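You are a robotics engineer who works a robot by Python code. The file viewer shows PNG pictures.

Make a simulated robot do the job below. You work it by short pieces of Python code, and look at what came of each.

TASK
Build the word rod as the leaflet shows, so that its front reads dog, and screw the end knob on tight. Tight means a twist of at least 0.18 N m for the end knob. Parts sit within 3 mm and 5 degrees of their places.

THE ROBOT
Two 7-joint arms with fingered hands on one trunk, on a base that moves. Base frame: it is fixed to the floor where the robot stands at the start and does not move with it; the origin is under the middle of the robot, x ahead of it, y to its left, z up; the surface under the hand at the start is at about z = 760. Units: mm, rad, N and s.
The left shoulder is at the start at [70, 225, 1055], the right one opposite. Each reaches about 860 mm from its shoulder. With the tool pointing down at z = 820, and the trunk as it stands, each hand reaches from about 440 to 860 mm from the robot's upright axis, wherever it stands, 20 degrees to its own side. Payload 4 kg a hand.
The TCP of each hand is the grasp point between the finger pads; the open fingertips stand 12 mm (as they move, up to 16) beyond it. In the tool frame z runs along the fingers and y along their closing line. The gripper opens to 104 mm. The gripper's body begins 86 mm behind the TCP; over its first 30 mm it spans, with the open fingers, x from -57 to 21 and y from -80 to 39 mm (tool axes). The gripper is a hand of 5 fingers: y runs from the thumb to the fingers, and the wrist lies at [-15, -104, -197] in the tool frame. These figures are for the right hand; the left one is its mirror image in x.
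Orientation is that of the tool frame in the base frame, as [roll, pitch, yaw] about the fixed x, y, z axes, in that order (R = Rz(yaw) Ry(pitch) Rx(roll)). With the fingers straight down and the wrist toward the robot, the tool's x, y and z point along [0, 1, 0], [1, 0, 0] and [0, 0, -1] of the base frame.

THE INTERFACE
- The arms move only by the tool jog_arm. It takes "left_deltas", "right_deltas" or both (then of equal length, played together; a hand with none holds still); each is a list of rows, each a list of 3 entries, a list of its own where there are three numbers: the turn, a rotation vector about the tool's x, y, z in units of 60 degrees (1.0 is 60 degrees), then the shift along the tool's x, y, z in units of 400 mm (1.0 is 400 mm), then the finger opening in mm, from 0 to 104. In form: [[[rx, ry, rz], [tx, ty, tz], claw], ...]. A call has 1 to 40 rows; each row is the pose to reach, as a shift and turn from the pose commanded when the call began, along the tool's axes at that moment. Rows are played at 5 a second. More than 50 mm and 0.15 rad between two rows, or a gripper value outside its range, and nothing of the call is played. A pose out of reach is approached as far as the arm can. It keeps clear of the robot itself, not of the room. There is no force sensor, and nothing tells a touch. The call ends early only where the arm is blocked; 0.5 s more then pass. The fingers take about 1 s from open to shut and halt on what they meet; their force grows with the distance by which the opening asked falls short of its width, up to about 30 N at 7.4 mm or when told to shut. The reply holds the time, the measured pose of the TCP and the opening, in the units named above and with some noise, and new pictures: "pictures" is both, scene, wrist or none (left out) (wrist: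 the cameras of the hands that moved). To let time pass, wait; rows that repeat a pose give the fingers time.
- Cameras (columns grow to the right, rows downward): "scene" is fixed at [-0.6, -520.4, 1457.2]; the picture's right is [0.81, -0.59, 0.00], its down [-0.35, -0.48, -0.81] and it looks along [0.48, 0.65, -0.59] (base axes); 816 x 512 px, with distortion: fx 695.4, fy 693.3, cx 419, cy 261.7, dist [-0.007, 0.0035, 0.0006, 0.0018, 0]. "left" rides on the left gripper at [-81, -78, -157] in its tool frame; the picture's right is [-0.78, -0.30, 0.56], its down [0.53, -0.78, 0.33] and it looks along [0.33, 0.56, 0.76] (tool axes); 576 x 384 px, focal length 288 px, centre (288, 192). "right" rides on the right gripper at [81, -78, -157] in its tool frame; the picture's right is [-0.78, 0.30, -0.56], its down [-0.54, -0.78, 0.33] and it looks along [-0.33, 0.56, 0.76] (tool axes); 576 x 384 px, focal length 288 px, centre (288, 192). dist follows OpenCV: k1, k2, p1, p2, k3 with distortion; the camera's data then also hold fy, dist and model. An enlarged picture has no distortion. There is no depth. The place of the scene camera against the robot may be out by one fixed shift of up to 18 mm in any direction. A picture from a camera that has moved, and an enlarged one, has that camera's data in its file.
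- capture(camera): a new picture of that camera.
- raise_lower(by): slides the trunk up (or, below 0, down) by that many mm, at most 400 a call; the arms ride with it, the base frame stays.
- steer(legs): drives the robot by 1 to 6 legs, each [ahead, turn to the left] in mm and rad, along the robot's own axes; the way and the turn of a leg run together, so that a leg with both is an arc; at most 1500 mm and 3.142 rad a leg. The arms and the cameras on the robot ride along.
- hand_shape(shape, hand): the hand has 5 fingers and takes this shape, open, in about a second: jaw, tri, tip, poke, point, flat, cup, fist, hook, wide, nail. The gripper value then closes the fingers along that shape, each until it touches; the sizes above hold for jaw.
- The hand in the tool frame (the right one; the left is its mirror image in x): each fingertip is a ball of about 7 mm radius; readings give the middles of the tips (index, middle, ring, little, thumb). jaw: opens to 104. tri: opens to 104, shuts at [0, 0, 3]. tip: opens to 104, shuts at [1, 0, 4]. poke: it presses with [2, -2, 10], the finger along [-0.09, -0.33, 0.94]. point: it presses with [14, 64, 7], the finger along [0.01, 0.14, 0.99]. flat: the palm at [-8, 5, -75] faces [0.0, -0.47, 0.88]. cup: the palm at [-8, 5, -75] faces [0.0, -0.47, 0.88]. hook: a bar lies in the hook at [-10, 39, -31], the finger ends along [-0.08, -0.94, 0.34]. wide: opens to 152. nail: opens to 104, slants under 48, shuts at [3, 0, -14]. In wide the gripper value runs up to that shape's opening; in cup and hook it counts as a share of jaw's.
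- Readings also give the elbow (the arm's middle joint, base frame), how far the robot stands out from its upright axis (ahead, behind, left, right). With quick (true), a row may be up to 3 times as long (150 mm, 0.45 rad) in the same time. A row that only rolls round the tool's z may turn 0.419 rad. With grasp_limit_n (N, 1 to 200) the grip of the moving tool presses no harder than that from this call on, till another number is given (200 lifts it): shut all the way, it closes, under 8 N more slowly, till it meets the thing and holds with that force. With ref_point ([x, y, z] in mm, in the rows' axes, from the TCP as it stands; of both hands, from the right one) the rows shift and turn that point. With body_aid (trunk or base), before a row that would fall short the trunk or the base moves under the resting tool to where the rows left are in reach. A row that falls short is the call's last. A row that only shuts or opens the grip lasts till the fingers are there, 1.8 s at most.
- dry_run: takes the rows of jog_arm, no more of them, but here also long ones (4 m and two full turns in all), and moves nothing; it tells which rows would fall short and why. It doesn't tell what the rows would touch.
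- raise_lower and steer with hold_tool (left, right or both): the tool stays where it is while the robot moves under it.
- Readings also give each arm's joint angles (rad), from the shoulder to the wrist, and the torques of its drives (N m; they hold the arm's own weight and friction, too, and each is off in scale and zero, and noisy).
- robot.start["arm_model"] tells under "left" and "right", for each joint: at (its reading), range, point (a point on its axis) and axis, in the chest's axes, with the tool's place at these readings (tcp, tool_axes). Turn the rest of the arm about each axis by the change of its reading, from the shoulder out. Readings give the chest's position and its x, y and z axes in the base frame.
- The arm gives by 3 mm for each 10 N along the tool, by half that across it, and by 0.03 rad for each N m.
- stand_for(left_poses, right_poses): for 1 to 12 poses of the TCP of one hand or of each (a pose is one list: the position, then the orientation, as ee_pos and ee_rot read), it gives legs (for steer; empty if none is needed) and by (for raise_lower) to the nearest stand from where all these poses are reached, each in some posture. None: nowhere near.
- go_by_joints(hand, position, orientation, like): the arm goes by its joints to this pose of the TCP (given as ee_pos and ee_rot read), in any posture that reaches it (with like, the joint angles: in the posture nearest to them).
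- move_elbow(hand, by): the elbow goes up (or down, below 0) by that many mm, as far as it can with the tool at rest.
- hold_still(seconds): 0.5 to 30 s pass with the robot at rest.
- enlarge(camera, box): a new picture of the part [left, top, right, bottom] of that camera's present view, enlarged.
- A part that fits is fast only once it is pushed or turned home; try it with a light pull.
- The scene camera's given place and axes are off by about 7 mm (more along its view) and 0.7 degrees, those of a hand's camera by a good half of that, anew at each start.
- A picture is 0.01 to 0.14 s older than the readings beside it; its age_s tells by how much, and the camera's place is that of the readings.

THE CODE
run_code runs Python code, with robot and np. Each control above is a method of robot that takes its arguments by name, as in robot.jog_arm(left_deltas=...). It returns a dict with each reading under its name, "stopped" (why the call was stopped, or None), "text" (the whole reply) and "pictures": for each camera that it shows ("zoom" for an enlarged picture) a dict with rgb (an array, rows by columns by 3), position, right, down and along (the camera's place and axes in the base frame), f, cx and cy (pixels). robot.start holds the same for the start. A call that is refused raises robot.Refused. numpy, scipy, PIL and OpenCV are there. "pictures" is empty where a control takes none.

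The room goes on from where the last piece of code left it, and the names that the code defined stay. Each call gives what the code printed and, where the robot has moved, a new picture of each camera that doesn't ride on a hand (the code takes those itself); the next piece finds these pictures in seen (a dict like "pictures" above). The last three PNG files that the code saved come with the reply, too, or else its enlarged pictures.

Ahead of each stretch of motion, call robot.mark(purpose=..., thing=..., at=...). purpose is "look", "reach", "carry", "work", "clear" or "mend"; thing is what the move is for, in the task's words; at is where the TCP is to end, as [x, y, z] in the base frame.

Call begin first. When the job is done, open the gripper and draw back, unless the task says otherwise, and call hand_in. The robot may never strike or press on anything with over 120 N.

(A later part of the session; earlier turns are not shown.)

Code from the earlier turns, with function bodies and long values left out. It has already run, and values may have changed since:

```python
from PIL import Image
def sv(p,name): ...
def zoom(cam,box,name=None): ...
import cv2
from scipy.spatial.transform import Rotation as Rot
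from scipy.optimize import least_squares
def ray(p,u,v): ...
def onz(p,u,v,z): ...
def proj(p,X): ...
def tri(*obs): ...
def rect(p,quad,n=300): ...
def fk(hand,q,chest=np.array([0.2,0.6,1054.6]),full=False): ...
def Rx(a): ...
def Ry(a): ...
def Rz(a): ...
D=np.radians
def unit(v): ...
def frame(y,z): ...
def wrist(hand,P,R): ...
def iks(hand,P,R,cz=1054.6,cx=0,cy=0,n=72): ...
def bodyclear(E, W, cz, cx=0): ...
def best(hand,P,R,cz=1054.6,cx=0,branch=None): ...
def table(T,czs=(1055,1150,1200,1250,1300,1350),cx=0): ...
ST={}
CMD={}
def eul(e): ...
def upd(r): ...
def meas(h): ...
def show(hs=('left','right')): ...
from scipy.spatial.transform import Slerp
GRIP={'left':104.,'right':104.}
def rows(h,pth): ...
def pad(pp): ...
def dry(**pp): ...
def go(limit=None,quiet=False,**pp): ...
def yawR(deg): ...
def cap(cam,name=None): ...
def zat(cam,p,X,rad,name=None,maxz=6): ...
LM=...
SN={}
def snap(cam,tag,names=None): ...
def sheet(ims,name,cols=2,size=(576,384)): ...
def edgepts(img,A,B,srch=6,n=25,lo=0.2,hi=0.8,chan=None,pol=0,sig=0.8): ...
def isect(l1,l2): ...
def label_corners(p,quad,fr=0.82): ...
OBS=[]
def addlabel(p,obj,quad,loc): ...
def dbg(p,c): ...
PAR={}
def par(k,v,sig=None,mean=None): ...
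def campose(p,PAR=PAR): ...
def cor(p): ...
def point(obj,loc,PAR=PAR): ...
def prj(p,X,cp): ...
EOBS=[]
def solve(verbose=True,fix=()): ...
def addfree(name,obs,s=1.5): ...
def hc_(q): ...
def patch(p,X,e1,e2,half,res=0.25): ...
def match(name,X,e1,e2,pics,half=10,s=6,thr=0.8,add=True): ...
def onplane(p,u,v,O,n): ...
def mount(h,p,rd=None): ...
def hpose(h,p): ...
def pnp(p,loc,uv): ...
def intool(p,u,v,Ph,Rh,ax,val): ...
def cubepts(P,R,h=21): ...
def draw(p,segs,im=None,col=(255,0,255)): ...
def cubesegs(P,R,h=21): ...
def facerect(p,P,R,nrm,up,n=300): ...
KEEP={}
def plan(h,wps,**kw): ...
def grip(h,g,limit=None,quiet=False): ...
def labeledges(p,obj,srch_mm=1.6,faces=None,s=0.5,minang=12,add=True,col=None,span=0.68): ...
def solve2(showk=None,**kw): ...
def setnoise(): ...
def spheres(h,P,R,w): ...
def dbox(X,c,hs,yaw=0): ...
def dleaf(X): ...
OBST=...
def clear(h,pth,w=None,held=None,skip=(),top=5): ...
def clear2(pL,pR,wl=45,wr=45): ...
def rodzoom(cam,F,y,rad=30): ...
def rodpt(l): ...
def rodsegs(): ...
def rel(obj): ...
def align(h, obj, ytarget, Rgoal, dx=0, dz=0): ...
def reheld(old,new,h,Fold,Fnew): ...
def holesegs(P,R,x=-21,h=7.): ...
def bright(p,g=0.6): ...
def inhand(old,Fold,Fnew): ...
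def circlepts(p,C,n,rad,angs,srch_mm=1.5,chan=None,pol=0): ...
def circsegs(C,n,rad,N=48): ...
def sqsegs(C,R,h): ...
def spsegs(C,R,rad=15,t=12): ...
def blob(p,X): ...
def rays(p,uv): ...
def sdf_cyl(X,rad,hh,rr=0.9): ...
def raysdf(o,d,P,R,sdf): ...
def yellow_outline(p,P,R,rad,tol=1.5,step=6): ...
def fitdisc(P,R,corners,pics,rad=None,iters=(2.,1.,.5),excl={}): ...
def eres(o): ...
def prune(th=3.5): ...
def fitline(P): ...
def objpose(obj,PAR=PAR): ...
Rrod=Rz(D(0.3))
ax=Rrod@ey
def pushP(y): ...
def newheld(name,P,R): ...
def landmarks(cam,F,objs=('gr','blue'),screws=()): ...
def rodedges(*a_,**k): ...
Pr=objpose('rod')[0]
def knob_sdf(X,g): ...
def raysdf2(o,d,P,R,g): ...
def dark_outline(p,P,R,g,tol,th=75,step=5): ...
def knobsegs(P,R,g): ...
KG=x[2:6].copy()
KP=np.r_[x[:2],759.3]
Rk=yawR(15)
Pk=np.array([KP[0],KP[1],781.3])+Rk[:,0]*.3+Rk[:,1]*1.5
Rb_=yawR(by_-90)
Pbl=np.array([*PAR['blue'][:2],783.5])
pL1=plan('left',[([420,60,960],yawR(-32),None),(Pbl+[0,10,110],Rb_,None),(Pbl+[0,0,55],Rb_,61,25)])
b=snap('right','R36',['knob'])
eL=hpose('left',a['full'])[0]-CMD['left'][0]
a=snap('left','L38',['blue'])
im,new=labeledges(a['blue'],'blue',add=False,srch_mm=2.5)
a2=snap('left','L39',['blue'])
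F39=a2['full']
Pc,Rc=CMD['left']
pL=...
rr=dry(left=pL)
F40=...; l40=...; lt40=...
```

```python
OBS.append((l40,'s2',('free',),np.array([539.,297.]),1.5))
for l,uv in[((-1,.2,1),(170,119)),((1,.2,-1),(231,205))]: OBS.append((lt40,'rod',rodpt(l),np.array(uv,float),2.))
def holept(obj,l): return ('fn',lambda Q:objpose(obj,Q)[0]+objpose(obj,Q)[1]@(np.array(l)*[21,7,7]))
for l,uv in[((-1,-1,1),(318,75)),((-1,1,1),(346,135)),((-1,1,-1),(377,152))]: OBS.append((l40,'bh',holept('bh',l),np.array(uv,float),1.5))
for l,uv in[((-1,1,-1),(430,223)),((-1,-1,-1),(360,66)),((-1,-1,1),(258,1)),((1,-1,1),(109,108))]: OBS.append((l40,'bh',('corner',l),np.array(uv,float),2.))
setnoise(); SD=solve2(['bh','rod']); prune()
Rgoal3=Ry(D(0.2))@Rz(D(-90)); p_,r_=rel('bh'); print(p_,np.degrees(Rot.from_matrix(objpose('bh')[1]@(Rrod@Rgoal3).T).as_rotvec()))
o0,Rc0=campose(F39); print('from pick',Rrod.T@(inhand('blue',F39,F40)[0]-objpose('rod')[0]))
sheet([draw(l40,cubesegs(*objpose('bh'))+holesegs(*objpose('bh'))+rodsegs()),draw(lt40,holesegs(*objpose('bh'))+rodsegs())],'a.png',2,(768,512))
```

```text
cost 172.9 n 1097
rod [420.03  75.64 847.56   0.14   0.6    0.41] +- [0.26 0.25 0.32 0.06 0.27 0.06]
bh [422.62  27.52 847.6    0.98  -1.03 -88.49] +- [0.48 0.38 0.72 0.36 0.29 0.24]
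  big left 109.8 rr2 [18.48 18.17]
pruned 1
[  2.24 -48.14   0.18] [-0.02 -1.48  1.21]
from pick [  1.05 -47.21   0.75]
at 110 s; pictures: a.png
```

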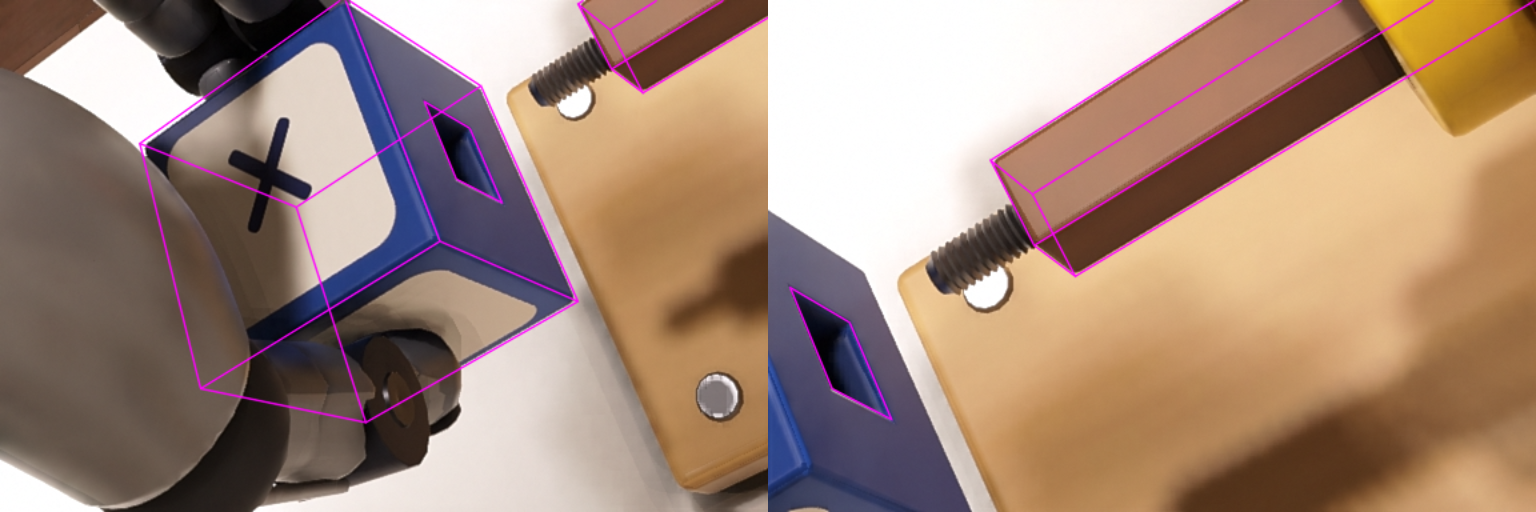

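```python
SD=solve2(['bh','rod']); print(rel('bh')[0],np.degrees(Rot.from_matrix(objpose('bh')[1]@(Rrod@Rgoal3).T).as_rotvec())); print(PAR['n_left_109.8']*[1,1,1,1e3,1e3,1e3])
P1,R1=align('left','bh',-40,Rgoal3); P2,R2=align('left','bh',-24,Rgoal3)
r=go(left=plan('left',[(P1,R1,None,8),(P2,R2,None,8)],smooth=2))
F41=snap('left','L41',[])['full']; mount('left',F41)
P,R=inhand('bh',F40,F41); newheld('bh2',P,R)
l41=zat('left',F41,P,38); lt41=zat('left',F41,Pr+ax*5,22)
ims=[labeledges(l41,'bh2',srch_mm=1.5)[0],rodedges(lt41,3,25,srch_mm=2)]+landmarks('left',F41,('rr2','gr'))
for o in list(OBS):
    if o[0] is l40 and o[1]=='bh':
        X=point('bh',o[2]); o0,Rc0=campose(F40); o1,Rc1=campose(F41); d=rays(l40,o[3])[1][0]; uv=prj(l41,o1+Rc1@Rc0.T@d*200,(o1,Rc1))
        loc=o[2] if o[2][0]=='corner' else holept('bh2',np.round(objpose('bh')[1].T@(X-objpose('bh')[0])/[21,7,7]))
        OBS.append((l41,'bh2',loc,uv,2.))
setnoise(); SD=solve2(['bh2','rod']); prune(); SD=solve2(['bh2','rod'])
print(rel('bh2')[0],np.degrees(Rot.from_matrix(objpose('bh2')[1]@(Rrod@Rgoal3).T).as_rotvec())); print('pred',Rrod.T@(inhand('bh',F40,F41)[0]-objpose('rod')[0]))
sheet(ims[:1]+[draw(lt41,holesegs(*objpose('bh2'))+rodsegs(),ims[1])]+ims[2:],'a.png',2,(768,512))
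```

```text
cost 102.1 n 1095
rod [419.94  75.62 847.64   0.13   0.57   0.41] +- [0.26 0.25 0.32 0.06 0.27 0.06]
bh [422.57  27.47 847.93   0.81  -0.89 -88.58] +- [0.48 0.38 0.71 0.36 0.28 0.24]
[  2.29 -48.17   0.42] [-0.05 -1.29  1.11]
[-0.07  1.04 -0.59 -1.89  0.22 -0.27]
["left joints allow a turn about the tool's z of: [1.222, -3.84]"]
left [417.   50.4 851.1] w 34.9  err [-1.08  0.21  0.34] [-0.16 -0.16  0.01] deg 
  q [ 1.2   0.21 -1.77  1.2   1.88 -1.55 -2.2 ] elb [369.8, 277.9, 1167.0] 
  tq [19.09, -1.41, 8.38, 3.02, 0.54, -0.58, 0.15]
t 111.3 chest [0.9, -0.4, 1290.1]
cost 186.6 n 1151
rod [419.67  75.73 847.8    0.12   0.55   0.42] +- [0.23 0.23 0.3  0.06 0.27 0.06]
bh2 [419.15  51.95 847.61   1.08   2.09 -90.21] +- [0.4  0.4  0.75 0.53 0.52 0.49]
  big left 111.3 bh2 [3.37 0.7 ]
  big left 111.3 bh2 [1.12 6.02]
  big left 111.3 bh2 [-2.68  4.6 ]
  big left 111.3 bh2 [ 3.5  -3.41]
  big left 111.3 bh2 [14.17  7.72]
pruned 3
cost 116.5 n 1145
rod [419.67  75.73 847.81   0.12   0.55   0.42] +- [0.23 0.23 0.3  0.06 0.27 0.06]
bh2 [419.27  51.6  847.76  -1.21  -0.29 -89.67] +- [0.33 0.31 0.55 0.56 0.56 0.48]
[ -0.58 -24.13  -0.  ] [-0.96  0.38  0.03]
pred [ -1.27 -24.5   -0.76]
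at 111 s; pictures: scene, a.png
```

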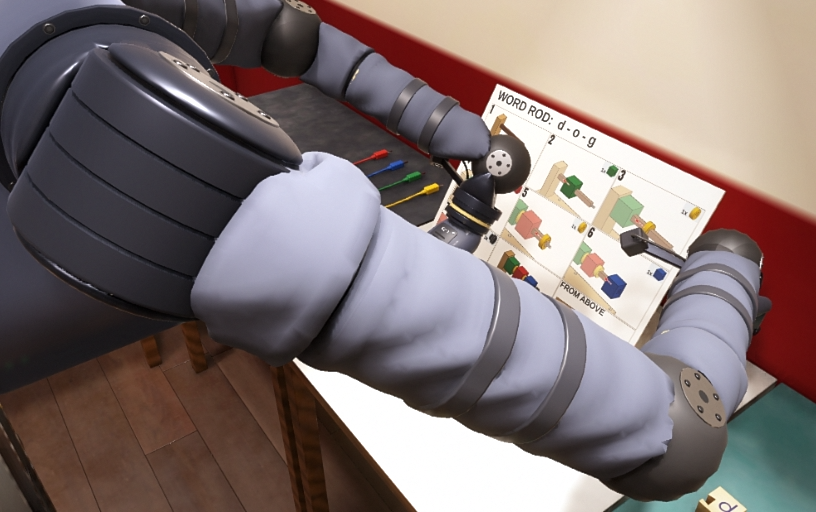

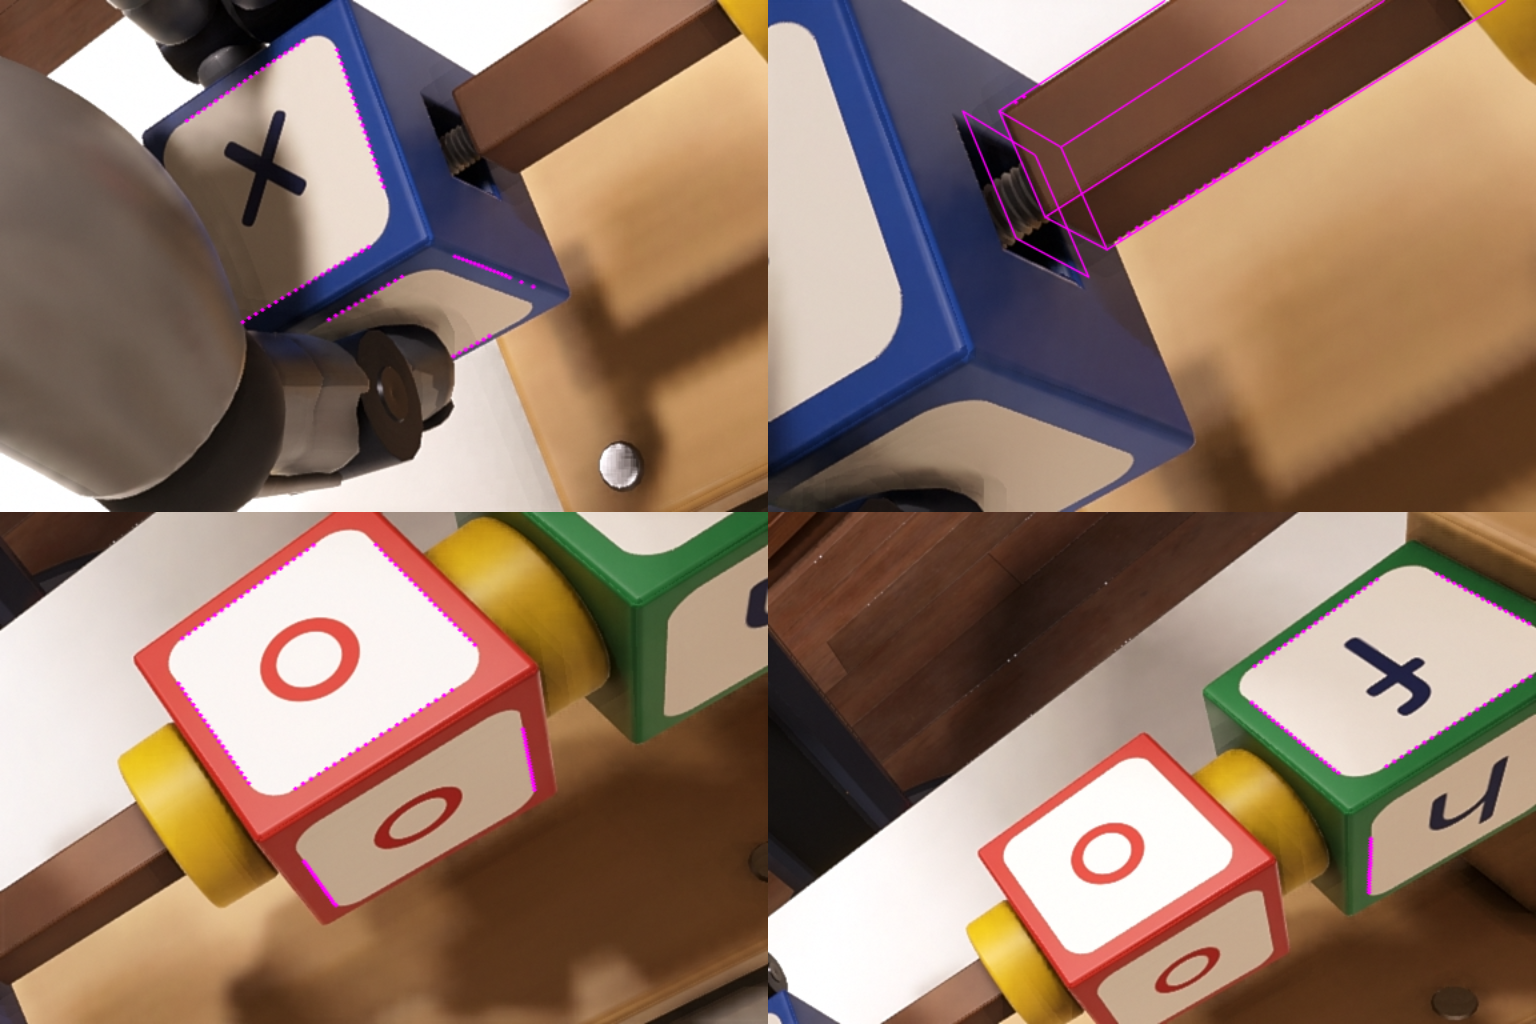

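```python
OBS[:]=[o for o in OBS if o[1]!='bh2']; EOBS[:]=[o for o in EOBS if o[4]!='bh2']
P,R=inhand('bh',F40,F41); newheld('bh2',P,R)
for l,uv in[((-1,-1,1),(141,85)),((-1,1,1),(177,186)),((-1,1,-1),(236,215))]: OBS.append((lt41,'bh2',holept('bh2',l),np.array(uv,float),1.5))
OBS.append((lt41,'bh2',('corner',(-1,1,-1)),np.array([320.,332.]),2.5))
OBS.append((l41,'s2',('free',),np.array([465.,349.5]),1.5))
im0=labeledges(l41,'bh2',srch_mm=1.0,faces=[(2,1)])[0]; im1=labeledges(lt41,'bh2',srch_mm=1.0)[0]
setnoise(); SD=solve2(['bh2','rod']); print(PAR['n_left_111.3']*[1,1,1,1e3,1e3,1e3])
print(rel('bh2')[0],np.degrees(Rot.from_matrix(objpose('bh2')[1]@(Rrod@Rgoal3).T).as_rotvec())); print('pred',Rrod.T@(inhand('bh',F40,F41)[0]-objpose('rod')[0]))
sheet([draw(l41,cubesegs(*objpose('bh2')),im0,(0,255,255)),draw(bright(lt41),holesegs(*objpose('bh2'))+rodsegs())],'a.png',2,(768,512)); Image.fromarray(cv2.resize(bright(lt41)['rgb'][40:260,100:330],None,fx=4,fy=4,interpolation=cv2.INTER_CUBIC)).save('b.png')
```

```text
cost 191.0 n 1147
rod [419.67  75.73 847.8    0.12   0.55   0.42] +- [0.23 0.23 0.3  0.06 0.27 0.06]
bh2 [415.62  49.3  843.49  -1.85   3.05 -90.66] +- [0.44 0.35 0.64 0.39 0.27 0.28]
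  big left 111.3 bh2 [-0.13 -5.69]
  big left 111.3 bh2 [-3.29 -9.99]
  big left 111.3 bh2 [ 0.05 -7.61]
  big left 111.3 bh2 [ 0.77 17.69]
[-0.43  1.09 -1.02 -0.83 -0.16  1.04]
[ -4.21 -26.41  -4.3 ] [ 0.75  2.91 -0.98]
pred [ -1.25 -24.51  -0.72]
at 111 s; pictures: a.png, b.png
```

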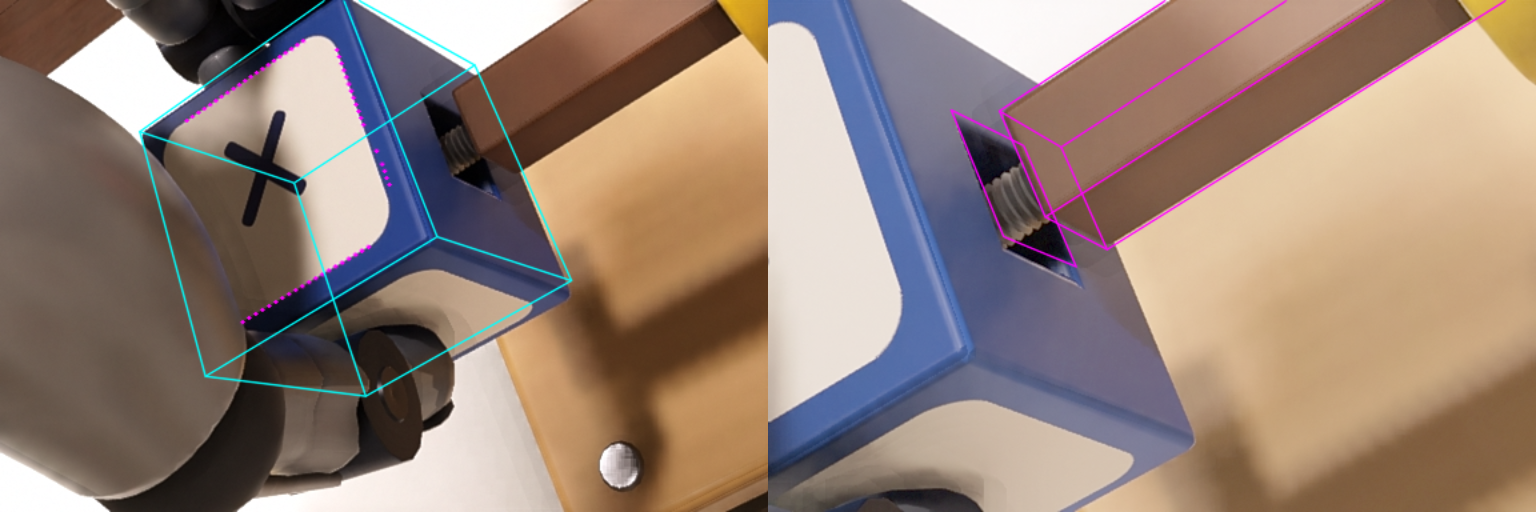

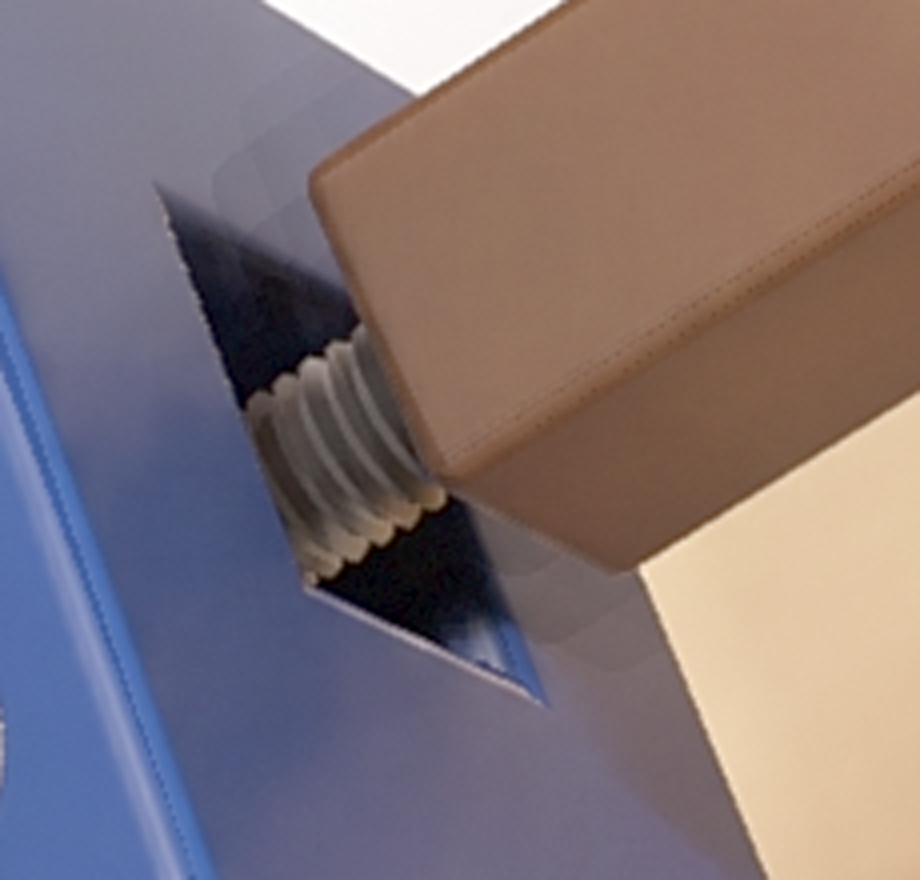

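```python
def warp_to(p,q):
    s=q['f']/p['f']; M=np.array([[s,0,(q['cx']-.5)-s*(p['cx']-.5)],[0,s,(q['cy']-.5)-s*(p['cy']-.5)]]); return cv2.warpAffine(p['rgb'],M,q['rgb'].shape[1::-1],flags=cv2.INTER_CUBIC)
w=warp_to(l41,l40); print(l40['f'],l41['f'],lt41['f'],l40['cx'],l41['cx'])
g0=cv2.cvtColor(l40['rgb'],cv2.COLOR_RGB2GRAY); g1_=cv2.cvtColor(w,cv2.COLOR_RGB2GRAY); g2_=cv2.cvtColor(warp_to(SN['L39']['blue'],l40),cv2.COLOR_RGB2GRAY)
l41b=zat('left',F41,P,42)
sheet([np.dstack([g0,g1_,g1_]),np.dstack([g0,g2_,g2_]),draw(l41b,cubesegs(P,R)+holesegs(P,R)),draw(l41,cubesegs(P,R)+holesegs(P,R))],'a.png',2,(768,512))
```

```text
953.9 959.4 1551.2 266.5 266.4
at 111 s; pictures: a.png
```

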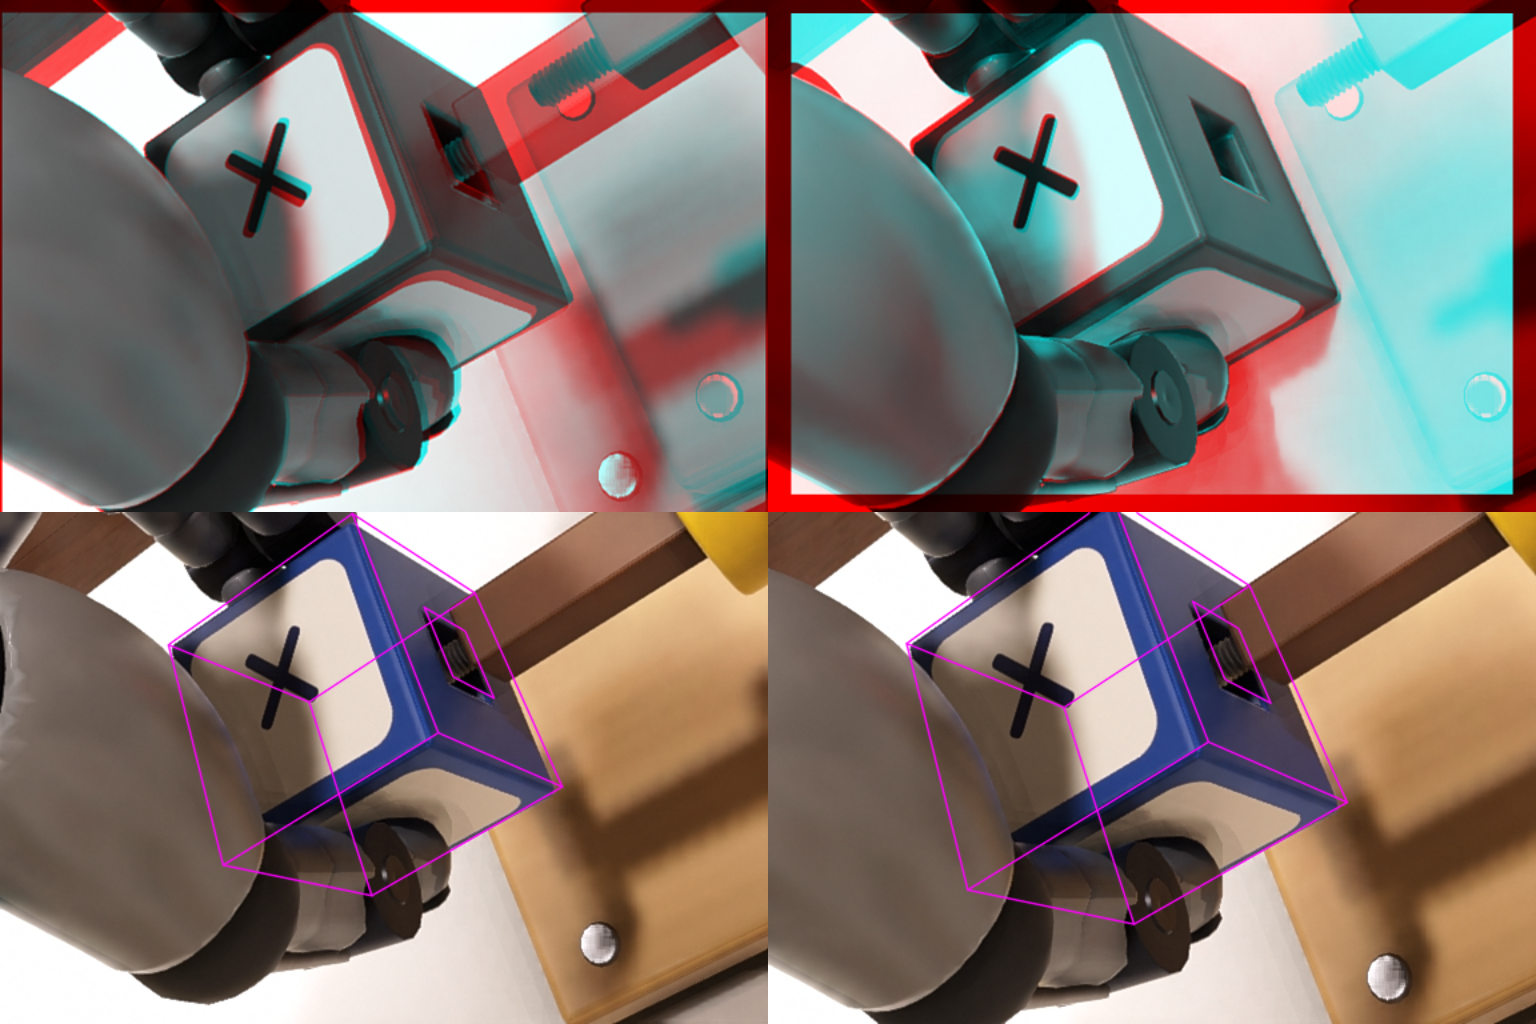

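```python
OBS[:]=[o for o in OBS if o[1]!='bh2']; EOBS[:]=[o for o in EOBS if o[4]!='bh2']
def fitcube(name,obs,eobs,P,R):
    PAR[name]=np.r_[P,Rot.from_matrix(R).as_rotvec()]
    def res(x):
        PAR[name]=x; out=[(prj(p,point(name,loc),campose(p))-uv)/s for p,o,loc,uv,s in obs]+[eres(o) for o in eobs]; return np.concatenate(out)
    s=least_squares(res,PAR[name],loss='soft_l1',x_scale=[1,1,1,.03,.03,.03]); PAR[name]=s.x; C=np.linalg.pinv(s.jac.T@s.jac)
    print(Rrod.T@(s.x[:3]-objpose('rod')[0]),np.degrees(Rot.from_matrix(objpose(name)[1]@(Rrod@Rgoal3).T).as_rotvec()),'sd',np.sqrt(np.diag(C))[:3],'rms',np.sqrt(np.mean(s.fun**2)).round(2)); return objpose(name)
ob=[(lt41,'bh2',holept('bh2',l),np.array(uv,float),1.5) for l,uv in[((-1,-1,1),(138.7,85.7)),((-1,1,1),(176.2,186.2)),((-1,1,-1),(237,217))]]
ob+=[(lt41,'bh2',('corner',(-1,1,-1)),np.array([320.,332.]),2.5),(l41b,'bh2',('corner',(1,-1,1)),np.array([128.,103.]),2.5),(l41b,'bh2',('corner',(-1,-1,1)),np.array([260.,8.]),2.5),(l41b,'bh2',('corner',(-1,1,1)),np.array([322.,170.]),2.5)]
Pq,Rq=fitcube('bh2',ob,[],P,R)
for k in range(2):
    out=[labeledges(p,'bh2',srch_mm=1.3,add=False) for p in(l41,l41b,lt41)]; eo=sum([o[1] for o in out],[])
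    Pq,Rq=fitcube('bh2',ob,eo,Pq,Rq); eo=[o for o in eo if np.abs(eres(o)).max()<3]; Pq,Rq=fitcube('bh2',ob,eo,Pq,Rq)
print(len(eo))
sheet([draw(l41b,cubesegs(Pq,Rq)+holesegs(Pq,Rq),out[1][0],(0,255,255)),draw(lt41,holesegs(Pq,Rq)+rodsegs(),out[2][0],(0,255,255))],'a.png',2,(768,512))
```

```text
[ -1.1  -25.63  -1.56] [ 0.77 -0.53 -0.83] sd [1.02 0.85 1.65] rms 1.31
[ -0.48 -24.86   0.02] [ 0.49  0.16 -1.57] sd [0.14 0.14 0.24] rms 0.82
[ -0.48 -24.86   0.02] [ 0.49  0.16 -1.57] sd [0.14 0.14 0.24] rms 0.82
[ -0.48 -24.86   0.01] [ 0.49  0.16 -1.57] sd [0.12 0.13 0.22] rms 0.8
[ -0.48 -24.86   0.01] [ 0.49  0.16 -1.57] sd [0.12 0.13 0.22] rms 0.8
16
at 111 s; pictures: a.png
```

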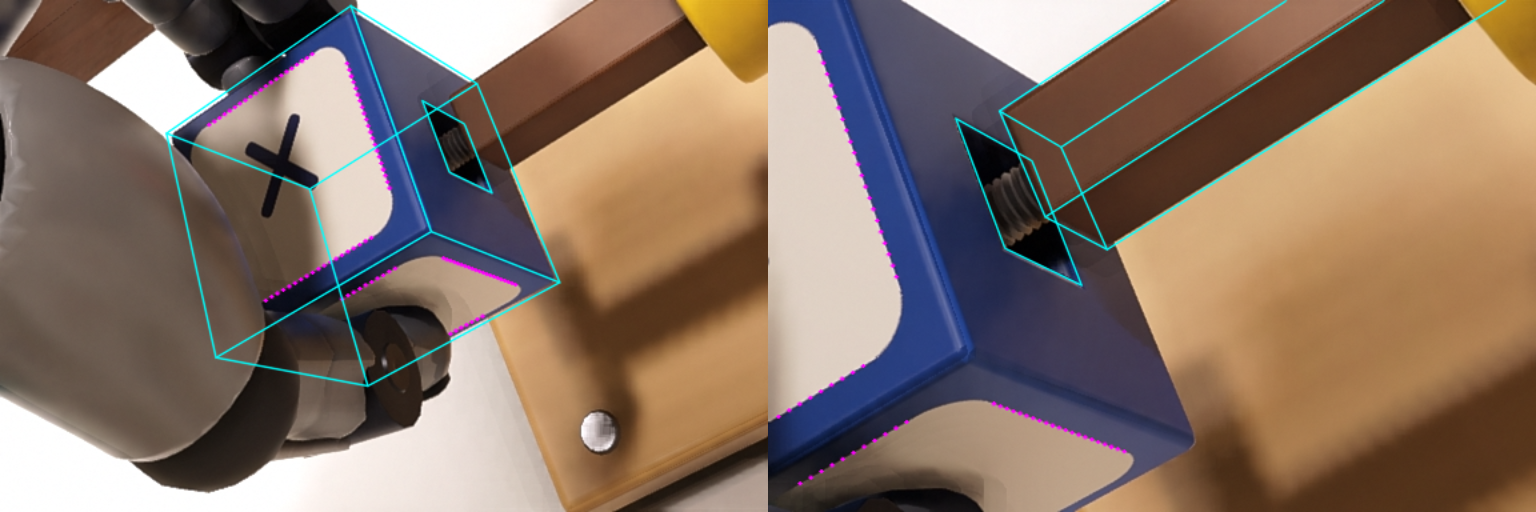

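```python
EOBS.extend(eo); OBS.extend(ob); Pr=objpose('rod')[0]
P1,R1=align('left','bh2',-23.5,Rgoal3); P2,R2=align('left','bh2',-9,Rgoal3)
r=go(left=plan('left',[(P1,R1,None,1.5),(P2,R2,None,4)],smooth=1))
F42=snap('left','L42',[])['full']; P,R=inhand('bh2',F41,F42); print(Rrod.T@(P-Pr))
l42=zat('left',F42,P,42); newheld('tmp',P,R); im,eo=labeledges(l42,'tmp',add=False,col='b',srch_mm=2.); print(len(eo))
if len(eo)>=5: Pq,Rq=fitcube('tmp',[],eo,P,R)
PAR.pop('tmp'); sheet([draw(l42,cubesegs(P,R),im,(0,255,255)),F42],'a.png',2,(768,512))
```

```text
["left joints allow a turn about the tool's z of: [1.222, -1.745]"]
left [419.1  65.7 850.7] w 35.7  err [ 0.59 -0.34 -0.05] [-0.01  0.22 -0.14] deg 
  q [ 1.19  0.26 -1.76  1.23  1.88 -1.55 -2.2 ] elb [369.9, 292.3, 1166.7] 
  tq [18.99, -0.88, 8.07, 3.24, 0.51, -0.53, 0.16]
t 112.9 chest [0.9, -0.6, 1290.1]
[-0.57 -9.16 -0.52]
5
[-0.58 -8.49 -0.37] [-0.59  1.14  0.78] sd [0.57 0.55 0.7 ] rms 0.15
at 113 s; pictures: scene, a.png
```

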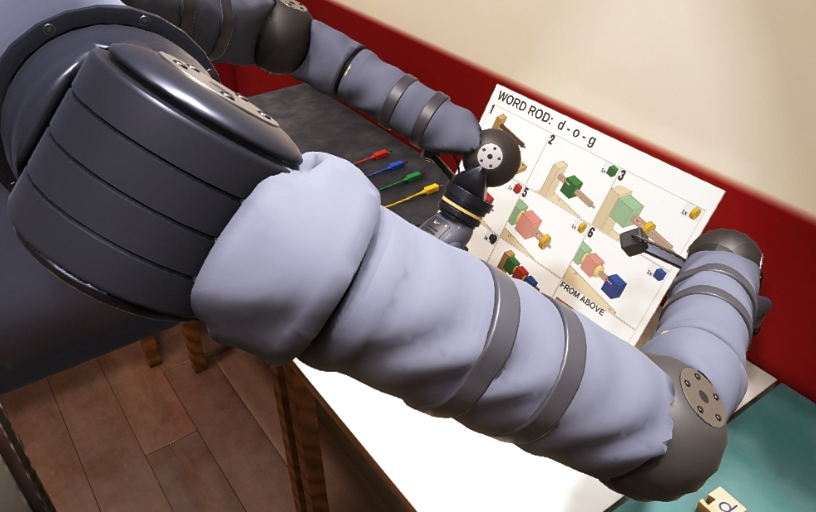

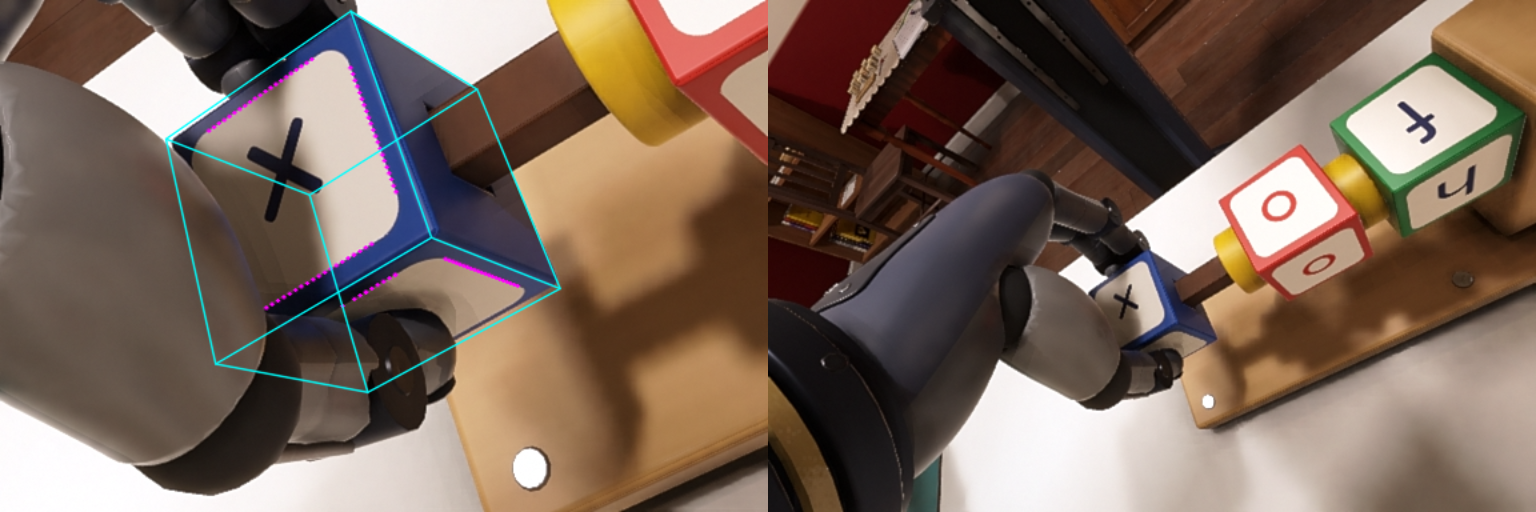

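```python
Pc,Rc=CMD['left']; d_=19.4+0.9+8.8
r=go(left=plan('left',[(Pc+ax*(d_-9),None,None,10),(Pc+ax*d_,None,None,4)],smooth=2))
F43=snap('left','L43',[])['full']; mount('left',F43); P,R=inhand('bh2',F41,F43); print(Rrod.T@(P-Pr))
l43=zat('left',F43,P+[0,10,0],46); newheld('bh3',P,R); im,eo=labeledges(l43,'bh3',col='b',srch_mm=2.); ims=landmarks('left',F43,('rr2','gr'))
setnoise(); SD=solve2(['bh3','rr2']); prune(); print(rel('bh3')[0],rel('rr2')[0])
sheet([im,F43],'a.png',2,(768,512))
```

```text
["left joints allow a turn about the tool's z of: [1.222, -1.745]"]
left [418.7  94.9 851.3] w 35.7  err [ 0.34 -0.24  0.55] [-0.01  0.22 -0.14] deg 
  q [ 1.19  0.34 -1.76  1.27  1.87 -1.55 -2.23] elb [363.6, 316.2, 1167.4] 
  tq [18.27, 0.99, 7.42, 2.74, 0.27, -0.97, 0.23]
t 114.7 chest [0.9, -0.9, 1290.1]
[ 0.13 18.53 -0.2 ]
cost 123.6 n 1221
rr2 [418.83 148.98 847.48  -0.05   0.06  90.53] +- [0.22 0.21 0.3  0.11 0.11 0.08]
bh3 [419.62  95.19 848.16  -1.03   0.99 -89.6 ] +- [0.66 0.63 0.84 0.74 0.36 0.33]
pruned 0
[ 0.19 19.49  0.25] [-0.19 73.28 -0.55]
at 115 s; pictures: scene, a.png
```

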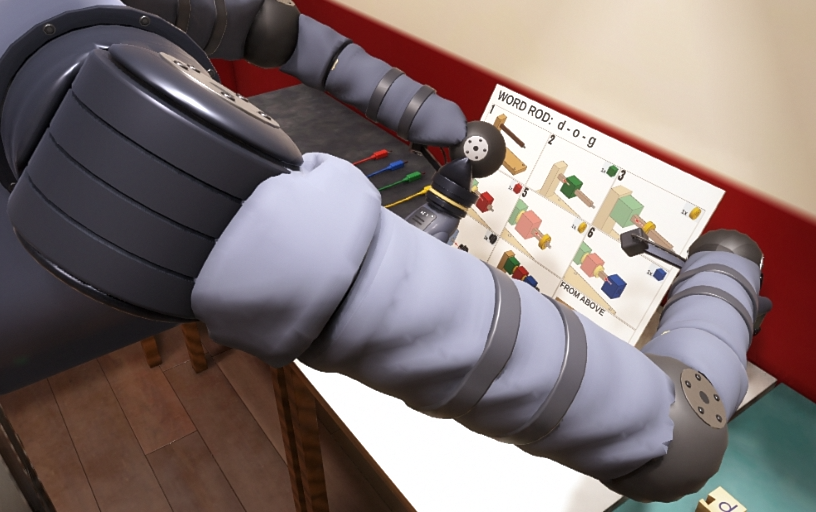

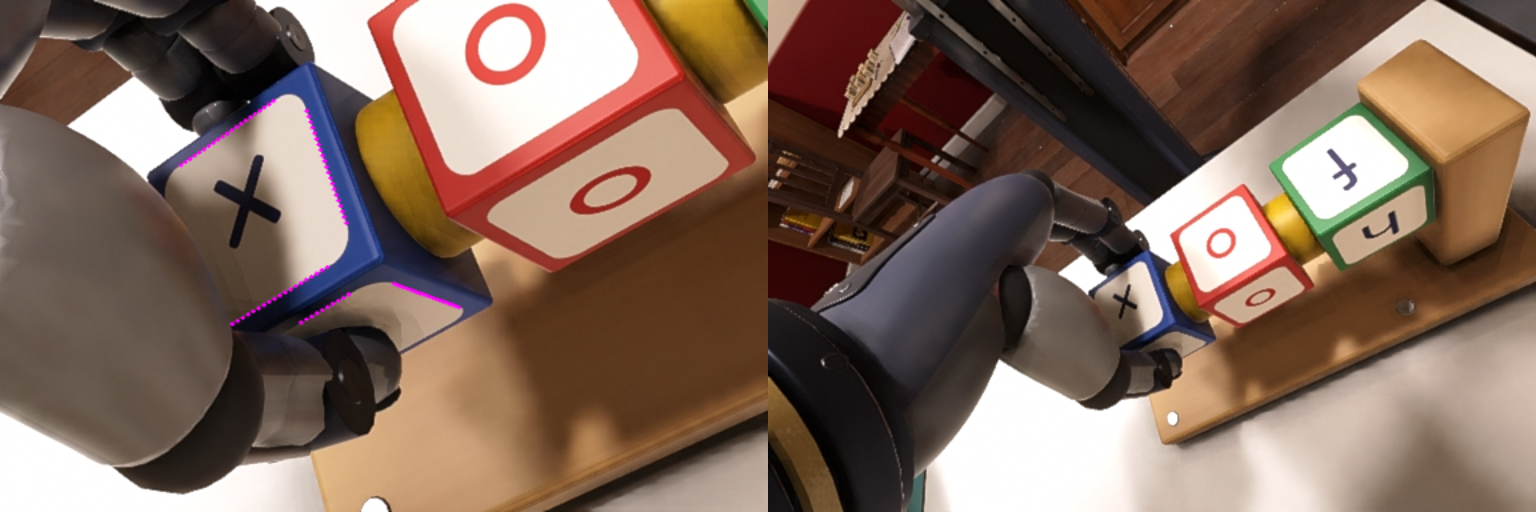

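```python
OBST['blue']=lambda X:dbox(X,[420,95,847],[21]*3)
Pc,Rc=CMD['left']; GRIP['left']=58.
pL=[(Pc,Rc,58.)]+plan('left',[(Pc+[0,0,55],None,None,25),([422,115,955],yawR(-100),None),([428,135,985],yawR(-12),None)],w=0.14)
clear('left',pL); rr=dry(left=pL)
if 'every row is in reach' in rr['text']:
    robot.mark(purpose='clear',thing='blue cube (g)',at=[428,135,985])
    r=go(left=pL)
    FL=snap('left','L44',[])['full']; mount('left',FL)
    z1_=zat('left',FL,Pr+ax*5,36); sheet([FL,z1_],'a.png',2,(768,512))
```

```text
left [('thT', 'blue', 5.3, 0), ('mT', 'blue', 8.5, 0), ('iT', 'blue', 8.8, 0), ('thIP', 'blue', 9.7, 0), ('ring', 'blue', 13.8, 0)]
28 rows: every row is in reach
left fingertips at the last pose, as now bent (base frame): [[450.0, 122.0, 981.0], [453.0, 139.0, 981.0], [429.0, 161.0, 1051.0], [430.0, 173.0, 1056.0], [402.0, 142.0, 982.0]]
["left joints allow a turn about the tool's z of: [4.189, -1.571]"]
left [428.1 134.7 983.1] w 57.9  err [ 0.1 -0.3 -1.9] [-0.24 -0.04 -0.08] deg 
  q [ 1.16  0.92 -1.56  2.34  0.55 -1.32  1.32] elb [267.3, 475.8, 1206.3] 
  tq [12.32, 1.06, 8.41, 3.93, -0.46, 0.21, 0.14]
t 121.5 chest [0.3, 0.3, 1291.0]
at 121 s; pictures: scene, a.png
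```

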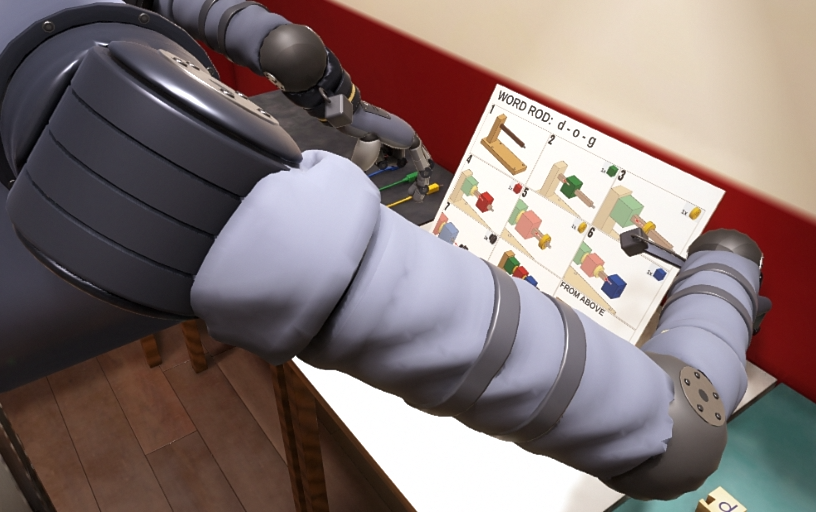

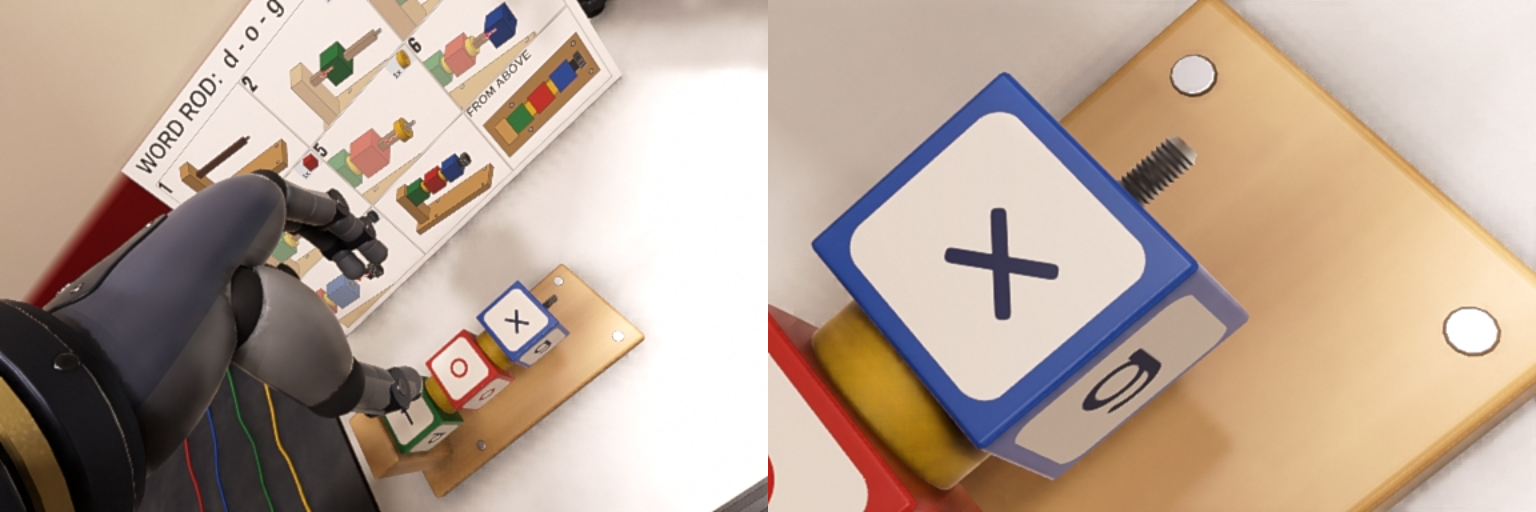

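```python
newheld('br',Pr+ax*19.4-[0,0,.4],Rrod@Rz(D(-90))); labeledges(z1_,'br',srch_mm=2); landmarks('left',FL,('rr2',))
OBS.append((z1_,'s2',('free',),np.array([319.,56.]),1.5)); OBS.append((z1_,'s3',('free',),np.array([528.,248.]),1.5))
setnoise(); SD=solve2(['br','rod']); prune(); print(rel('br')[0])
robot.mark(purpose='reach',thing='end knob',at=Pk.round().tolist())
Pt=Pk-np.array([0.4,1.2,0.6])
r=go(right=plan('right',[(Pt+[0,0,14],Rk,None,18),(Pt,Rk,None,8)],smooth=2))
b=snap('right','R45',['knob']); mount('right',b['full']); print(hpose('right',b['full'])[0],Pk)
n=len(dark_outline(b['knob'],KP,np.eye(3),KG,2.0,th=85)); print(n)
if n>50: Pc,Rc=CMD['right']; r=go(limit=12,right=[(Pc,Rc,0.),(Pc,Rc,0.)]); print(ST['right_fingertips'])
b2=snap('right','R46',['knob']); F46=b2['full']
sheet([draw(bright(x['knob']),knobsegs(KP,np.eye(3),KG)) for x in(b,b2)],'a.png',2,(768,512))
```

```text
cost 128.4 n 1253
rod [419.55  75.73 847.86   0.13   0.56   0.43] +- [0.2  0.22 0.29 0.06 0.27 0.06]
br [419.89  95.21 847.05   0.07  -0.19 -89.41] +- [0.33 0.24 0.67 0.41 0.27 0.19]
pruned 0
[ 0.49 19.47 -0.85]
["right joints allow a turn about the tool's z of: [1.396, -0.175]"]
right [ 675.5 -204.8  781. ] w 50.4  err [0.15 1.16 0.3 ] [ 0.16 -0.17  0.19] deg 
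  q [ 0.8   0.4  -1.01  0.87  0.8  -0.62  0.17] elb [299.7, -336.9, 1085.1] 
  tq [23.67, 4.23, 4.29, 6.95, -0.19, 0.83, 0.02]
t 123.1 chest [0.1, 0.4, 1291.0]
[ 675.81 -205.69  781.17] [ 675.75 -204.76  781.3 ]
182
["right joints allow a turn about the tool's z of: [1.396, -0.175]"]
right [ 675.8 -205.3  780.9] w 26.3  err [0.45 0.66 0.2 ] [ 0.16 -0.17  0.14] deg 
  q [ 0.8   0.4  -1.01  0.87  0.8  -0.62  0.18] elb [299.7, -336.9, 1085.1] 
  tq [24.29, 3.57, 4.12, 6.15, -0.09, 0.78, 0.06]
t 124.8 chest [0.1, 0.5, 1291.0]
[[8.6, 18.8, 3.5], [-7.8, 19.7, 4.2], [-24.9, -7.7, -58.4], [-36.1, -7.4, -64.9], [-0.2, -21.7, 2.9]]
at 125 s; pictures: scene, a.png
```

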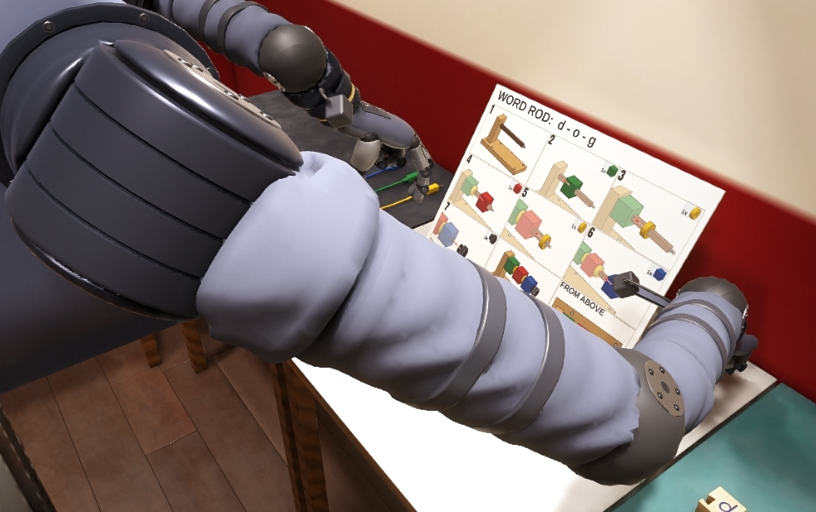

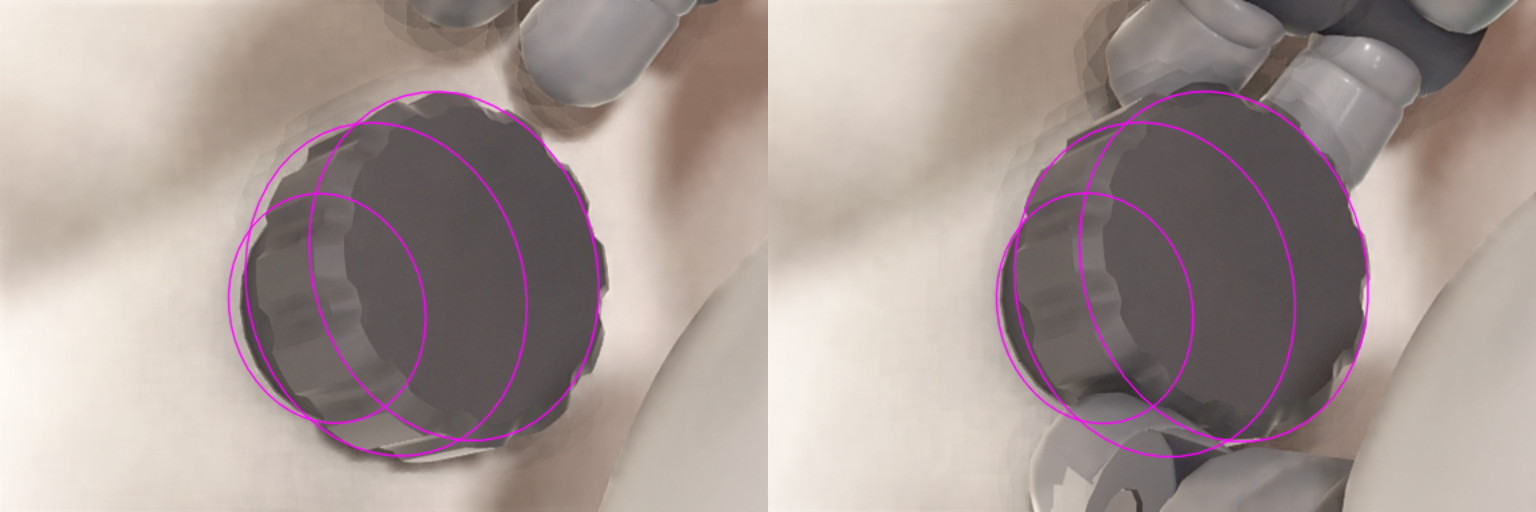

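```python
OBST.pop('knob'); Pr=objpose('rod')[0]
def Rphi(phi): return Rrod@Ry(D(phi))@frame([1,0,0],[0,1,0])
Pk0=Pr+ax*(-28)
for phi in(-10,0,10,30,60,90,120,140,150,160,170):
    b_=best('right',Pk0,Rphi(phi),1290); print(phi,round(b_[0],2),b_[1],b_[2].round(),b_[3].round(),end=' '); clear('right',[(Pk0,Rphi(phi),46)],top=2,skip=('blue','rod','sp2'))
Pc,Rc=CMD['right']; R_0=Rphi(15); sl=Slerp([0,1],Rot.from_matrix([Rc,R_0]))
pR=plan('right',[(Pc+[0,0,35],None,None,18),([590,-215,860],sl(.15).as_matrix(),None),([470,-120,875],sl(.6).as_matrix(),None),([425,-15,855],sl(.97).as_matrix(),None),(Pr+ax*(-52),R_0,None,15)])
clear('right',pR[2:],w=32,held=28,top=6)
dry(right=pR+[(Pr+ax*-30,Rphi(p),0) for p in(15,40,65,90,115,135,150,160,130,100,70,40,15)]);
```

```text
-10 0.87 [ 0.49  0.47 -1.58  1.25  0.92  0.8   1.21] [ 213. -355. 1022.] [ 321. -150.  815.] right [('wrist', 'table', -0.2, 0), ('flange', 'table', 16.1, 0)]
0 0.91 [ 0.5   0.51 -1.58  1.35  1.04  0.67  1.25] [ 213. -368. 1029.] [ 316. -150.  833.] right [('wrist', 'table', 17.7, 0), ('palmL', 'table', 25.7, 0)]
10 0.95 [ 0.52  0.54 -1.59  1.44  1.16  0.54  1.27] [ 215. -379. 1036.] [ 315. -150.  851.] right [('palmL', 'table', 23.6, 0), ('little', 'table', 29.2, 0)]
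30 0.94 [ 0.57  0.6  -1.59  1.57 -1.62 -0.29 -1.92] [ 224. -394. 1051.] [ 323. -150.  887.] right [('palmL', 'table', 23.3, 0), ('little', 'table', 30.4, 0)]
60 0.87 [ 0.53  0.62 -1.37  1.64  1.12 -0.23  2.03] [ 215. -400. 1050.] [ 356. -150.  931.] right [('mDIP', 'base', 22.8, 0), ('mPIP', 'base', 26.5, 0)]
90 0.95 [ 0.78  0.6  -1.57  1.57  1.8  -0.46  1.98] [ 270. -394. 1088.] [ 406. -150.  952.] right [('mDIP', 'base', 21.8, 0), ('iDIP', 'base', 23.8, 0)]
120 0.91 [ 0.84  0.5  -1.55  1.35 -0.94  0.84 -1.08] [ 292. -367. 1090.] [ 460. -149.  946.] right [('iDIP', 'base', 25.1, 0), ('iPIP', 'base', 29.4, 0)]
140 0.81 [ 0.85  0.41 -1.55  1.13 -0.75  1.11 -0.97] [ 303. -339. 1085.] [ 491. -149.  926.] right [('iDIP', 'base', 31.6, 0), ('cam', 'leaf', 32.5, 0)]
150 0.76 [ 0.84  0.36 -1.54  1.01 -0.67  1.25 -0.91] [ 306. -321. 1080.] [ 504. -149.  913.] right [('cam', 'table', 24.6, 0), ('cam', 'leaf', 25.3, 0)]
160 0.67 [ 0.95  0.28 -1.81  0.87 -0.34  1.33 -0.94] [ 329. -298. 1098.] [ 514. -149.  898.] right [('cam', 'table', 4.9, 0), ('cam', 'leaf', 21.7, 0)]
170 0.53 [ 0.97  0.19 -1.98  0.71 -0.11  1.48 -0.91] [ 336. -270. 1098.] [ 521. -149.  881.] right [('cam', 'table', -13.3, 0), ('cam', 'leaf', 21.7, 0)]
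right [('held', 'rod', 7.3, 18), ('held', 'table', 16.2, 0), ('held', 'blue', 19.3, 18), ('palmL', 'table', 23.1, 18), ('held', 'leaf', 26.6, 0), ('iPIP', 'leaf', 26.7, 0)]
34 rows: every row is in reach
right fingertips at the last pose, as now bent (base frame): [[441.0, 50.0, 852.0], [436.0, 50.0, 836.0], [407.0, -13.0, 826.0], [403.0, -19.0, 816.0], [399.0, 49.0, 854.0]]
at 125 s; pictures: scene
```

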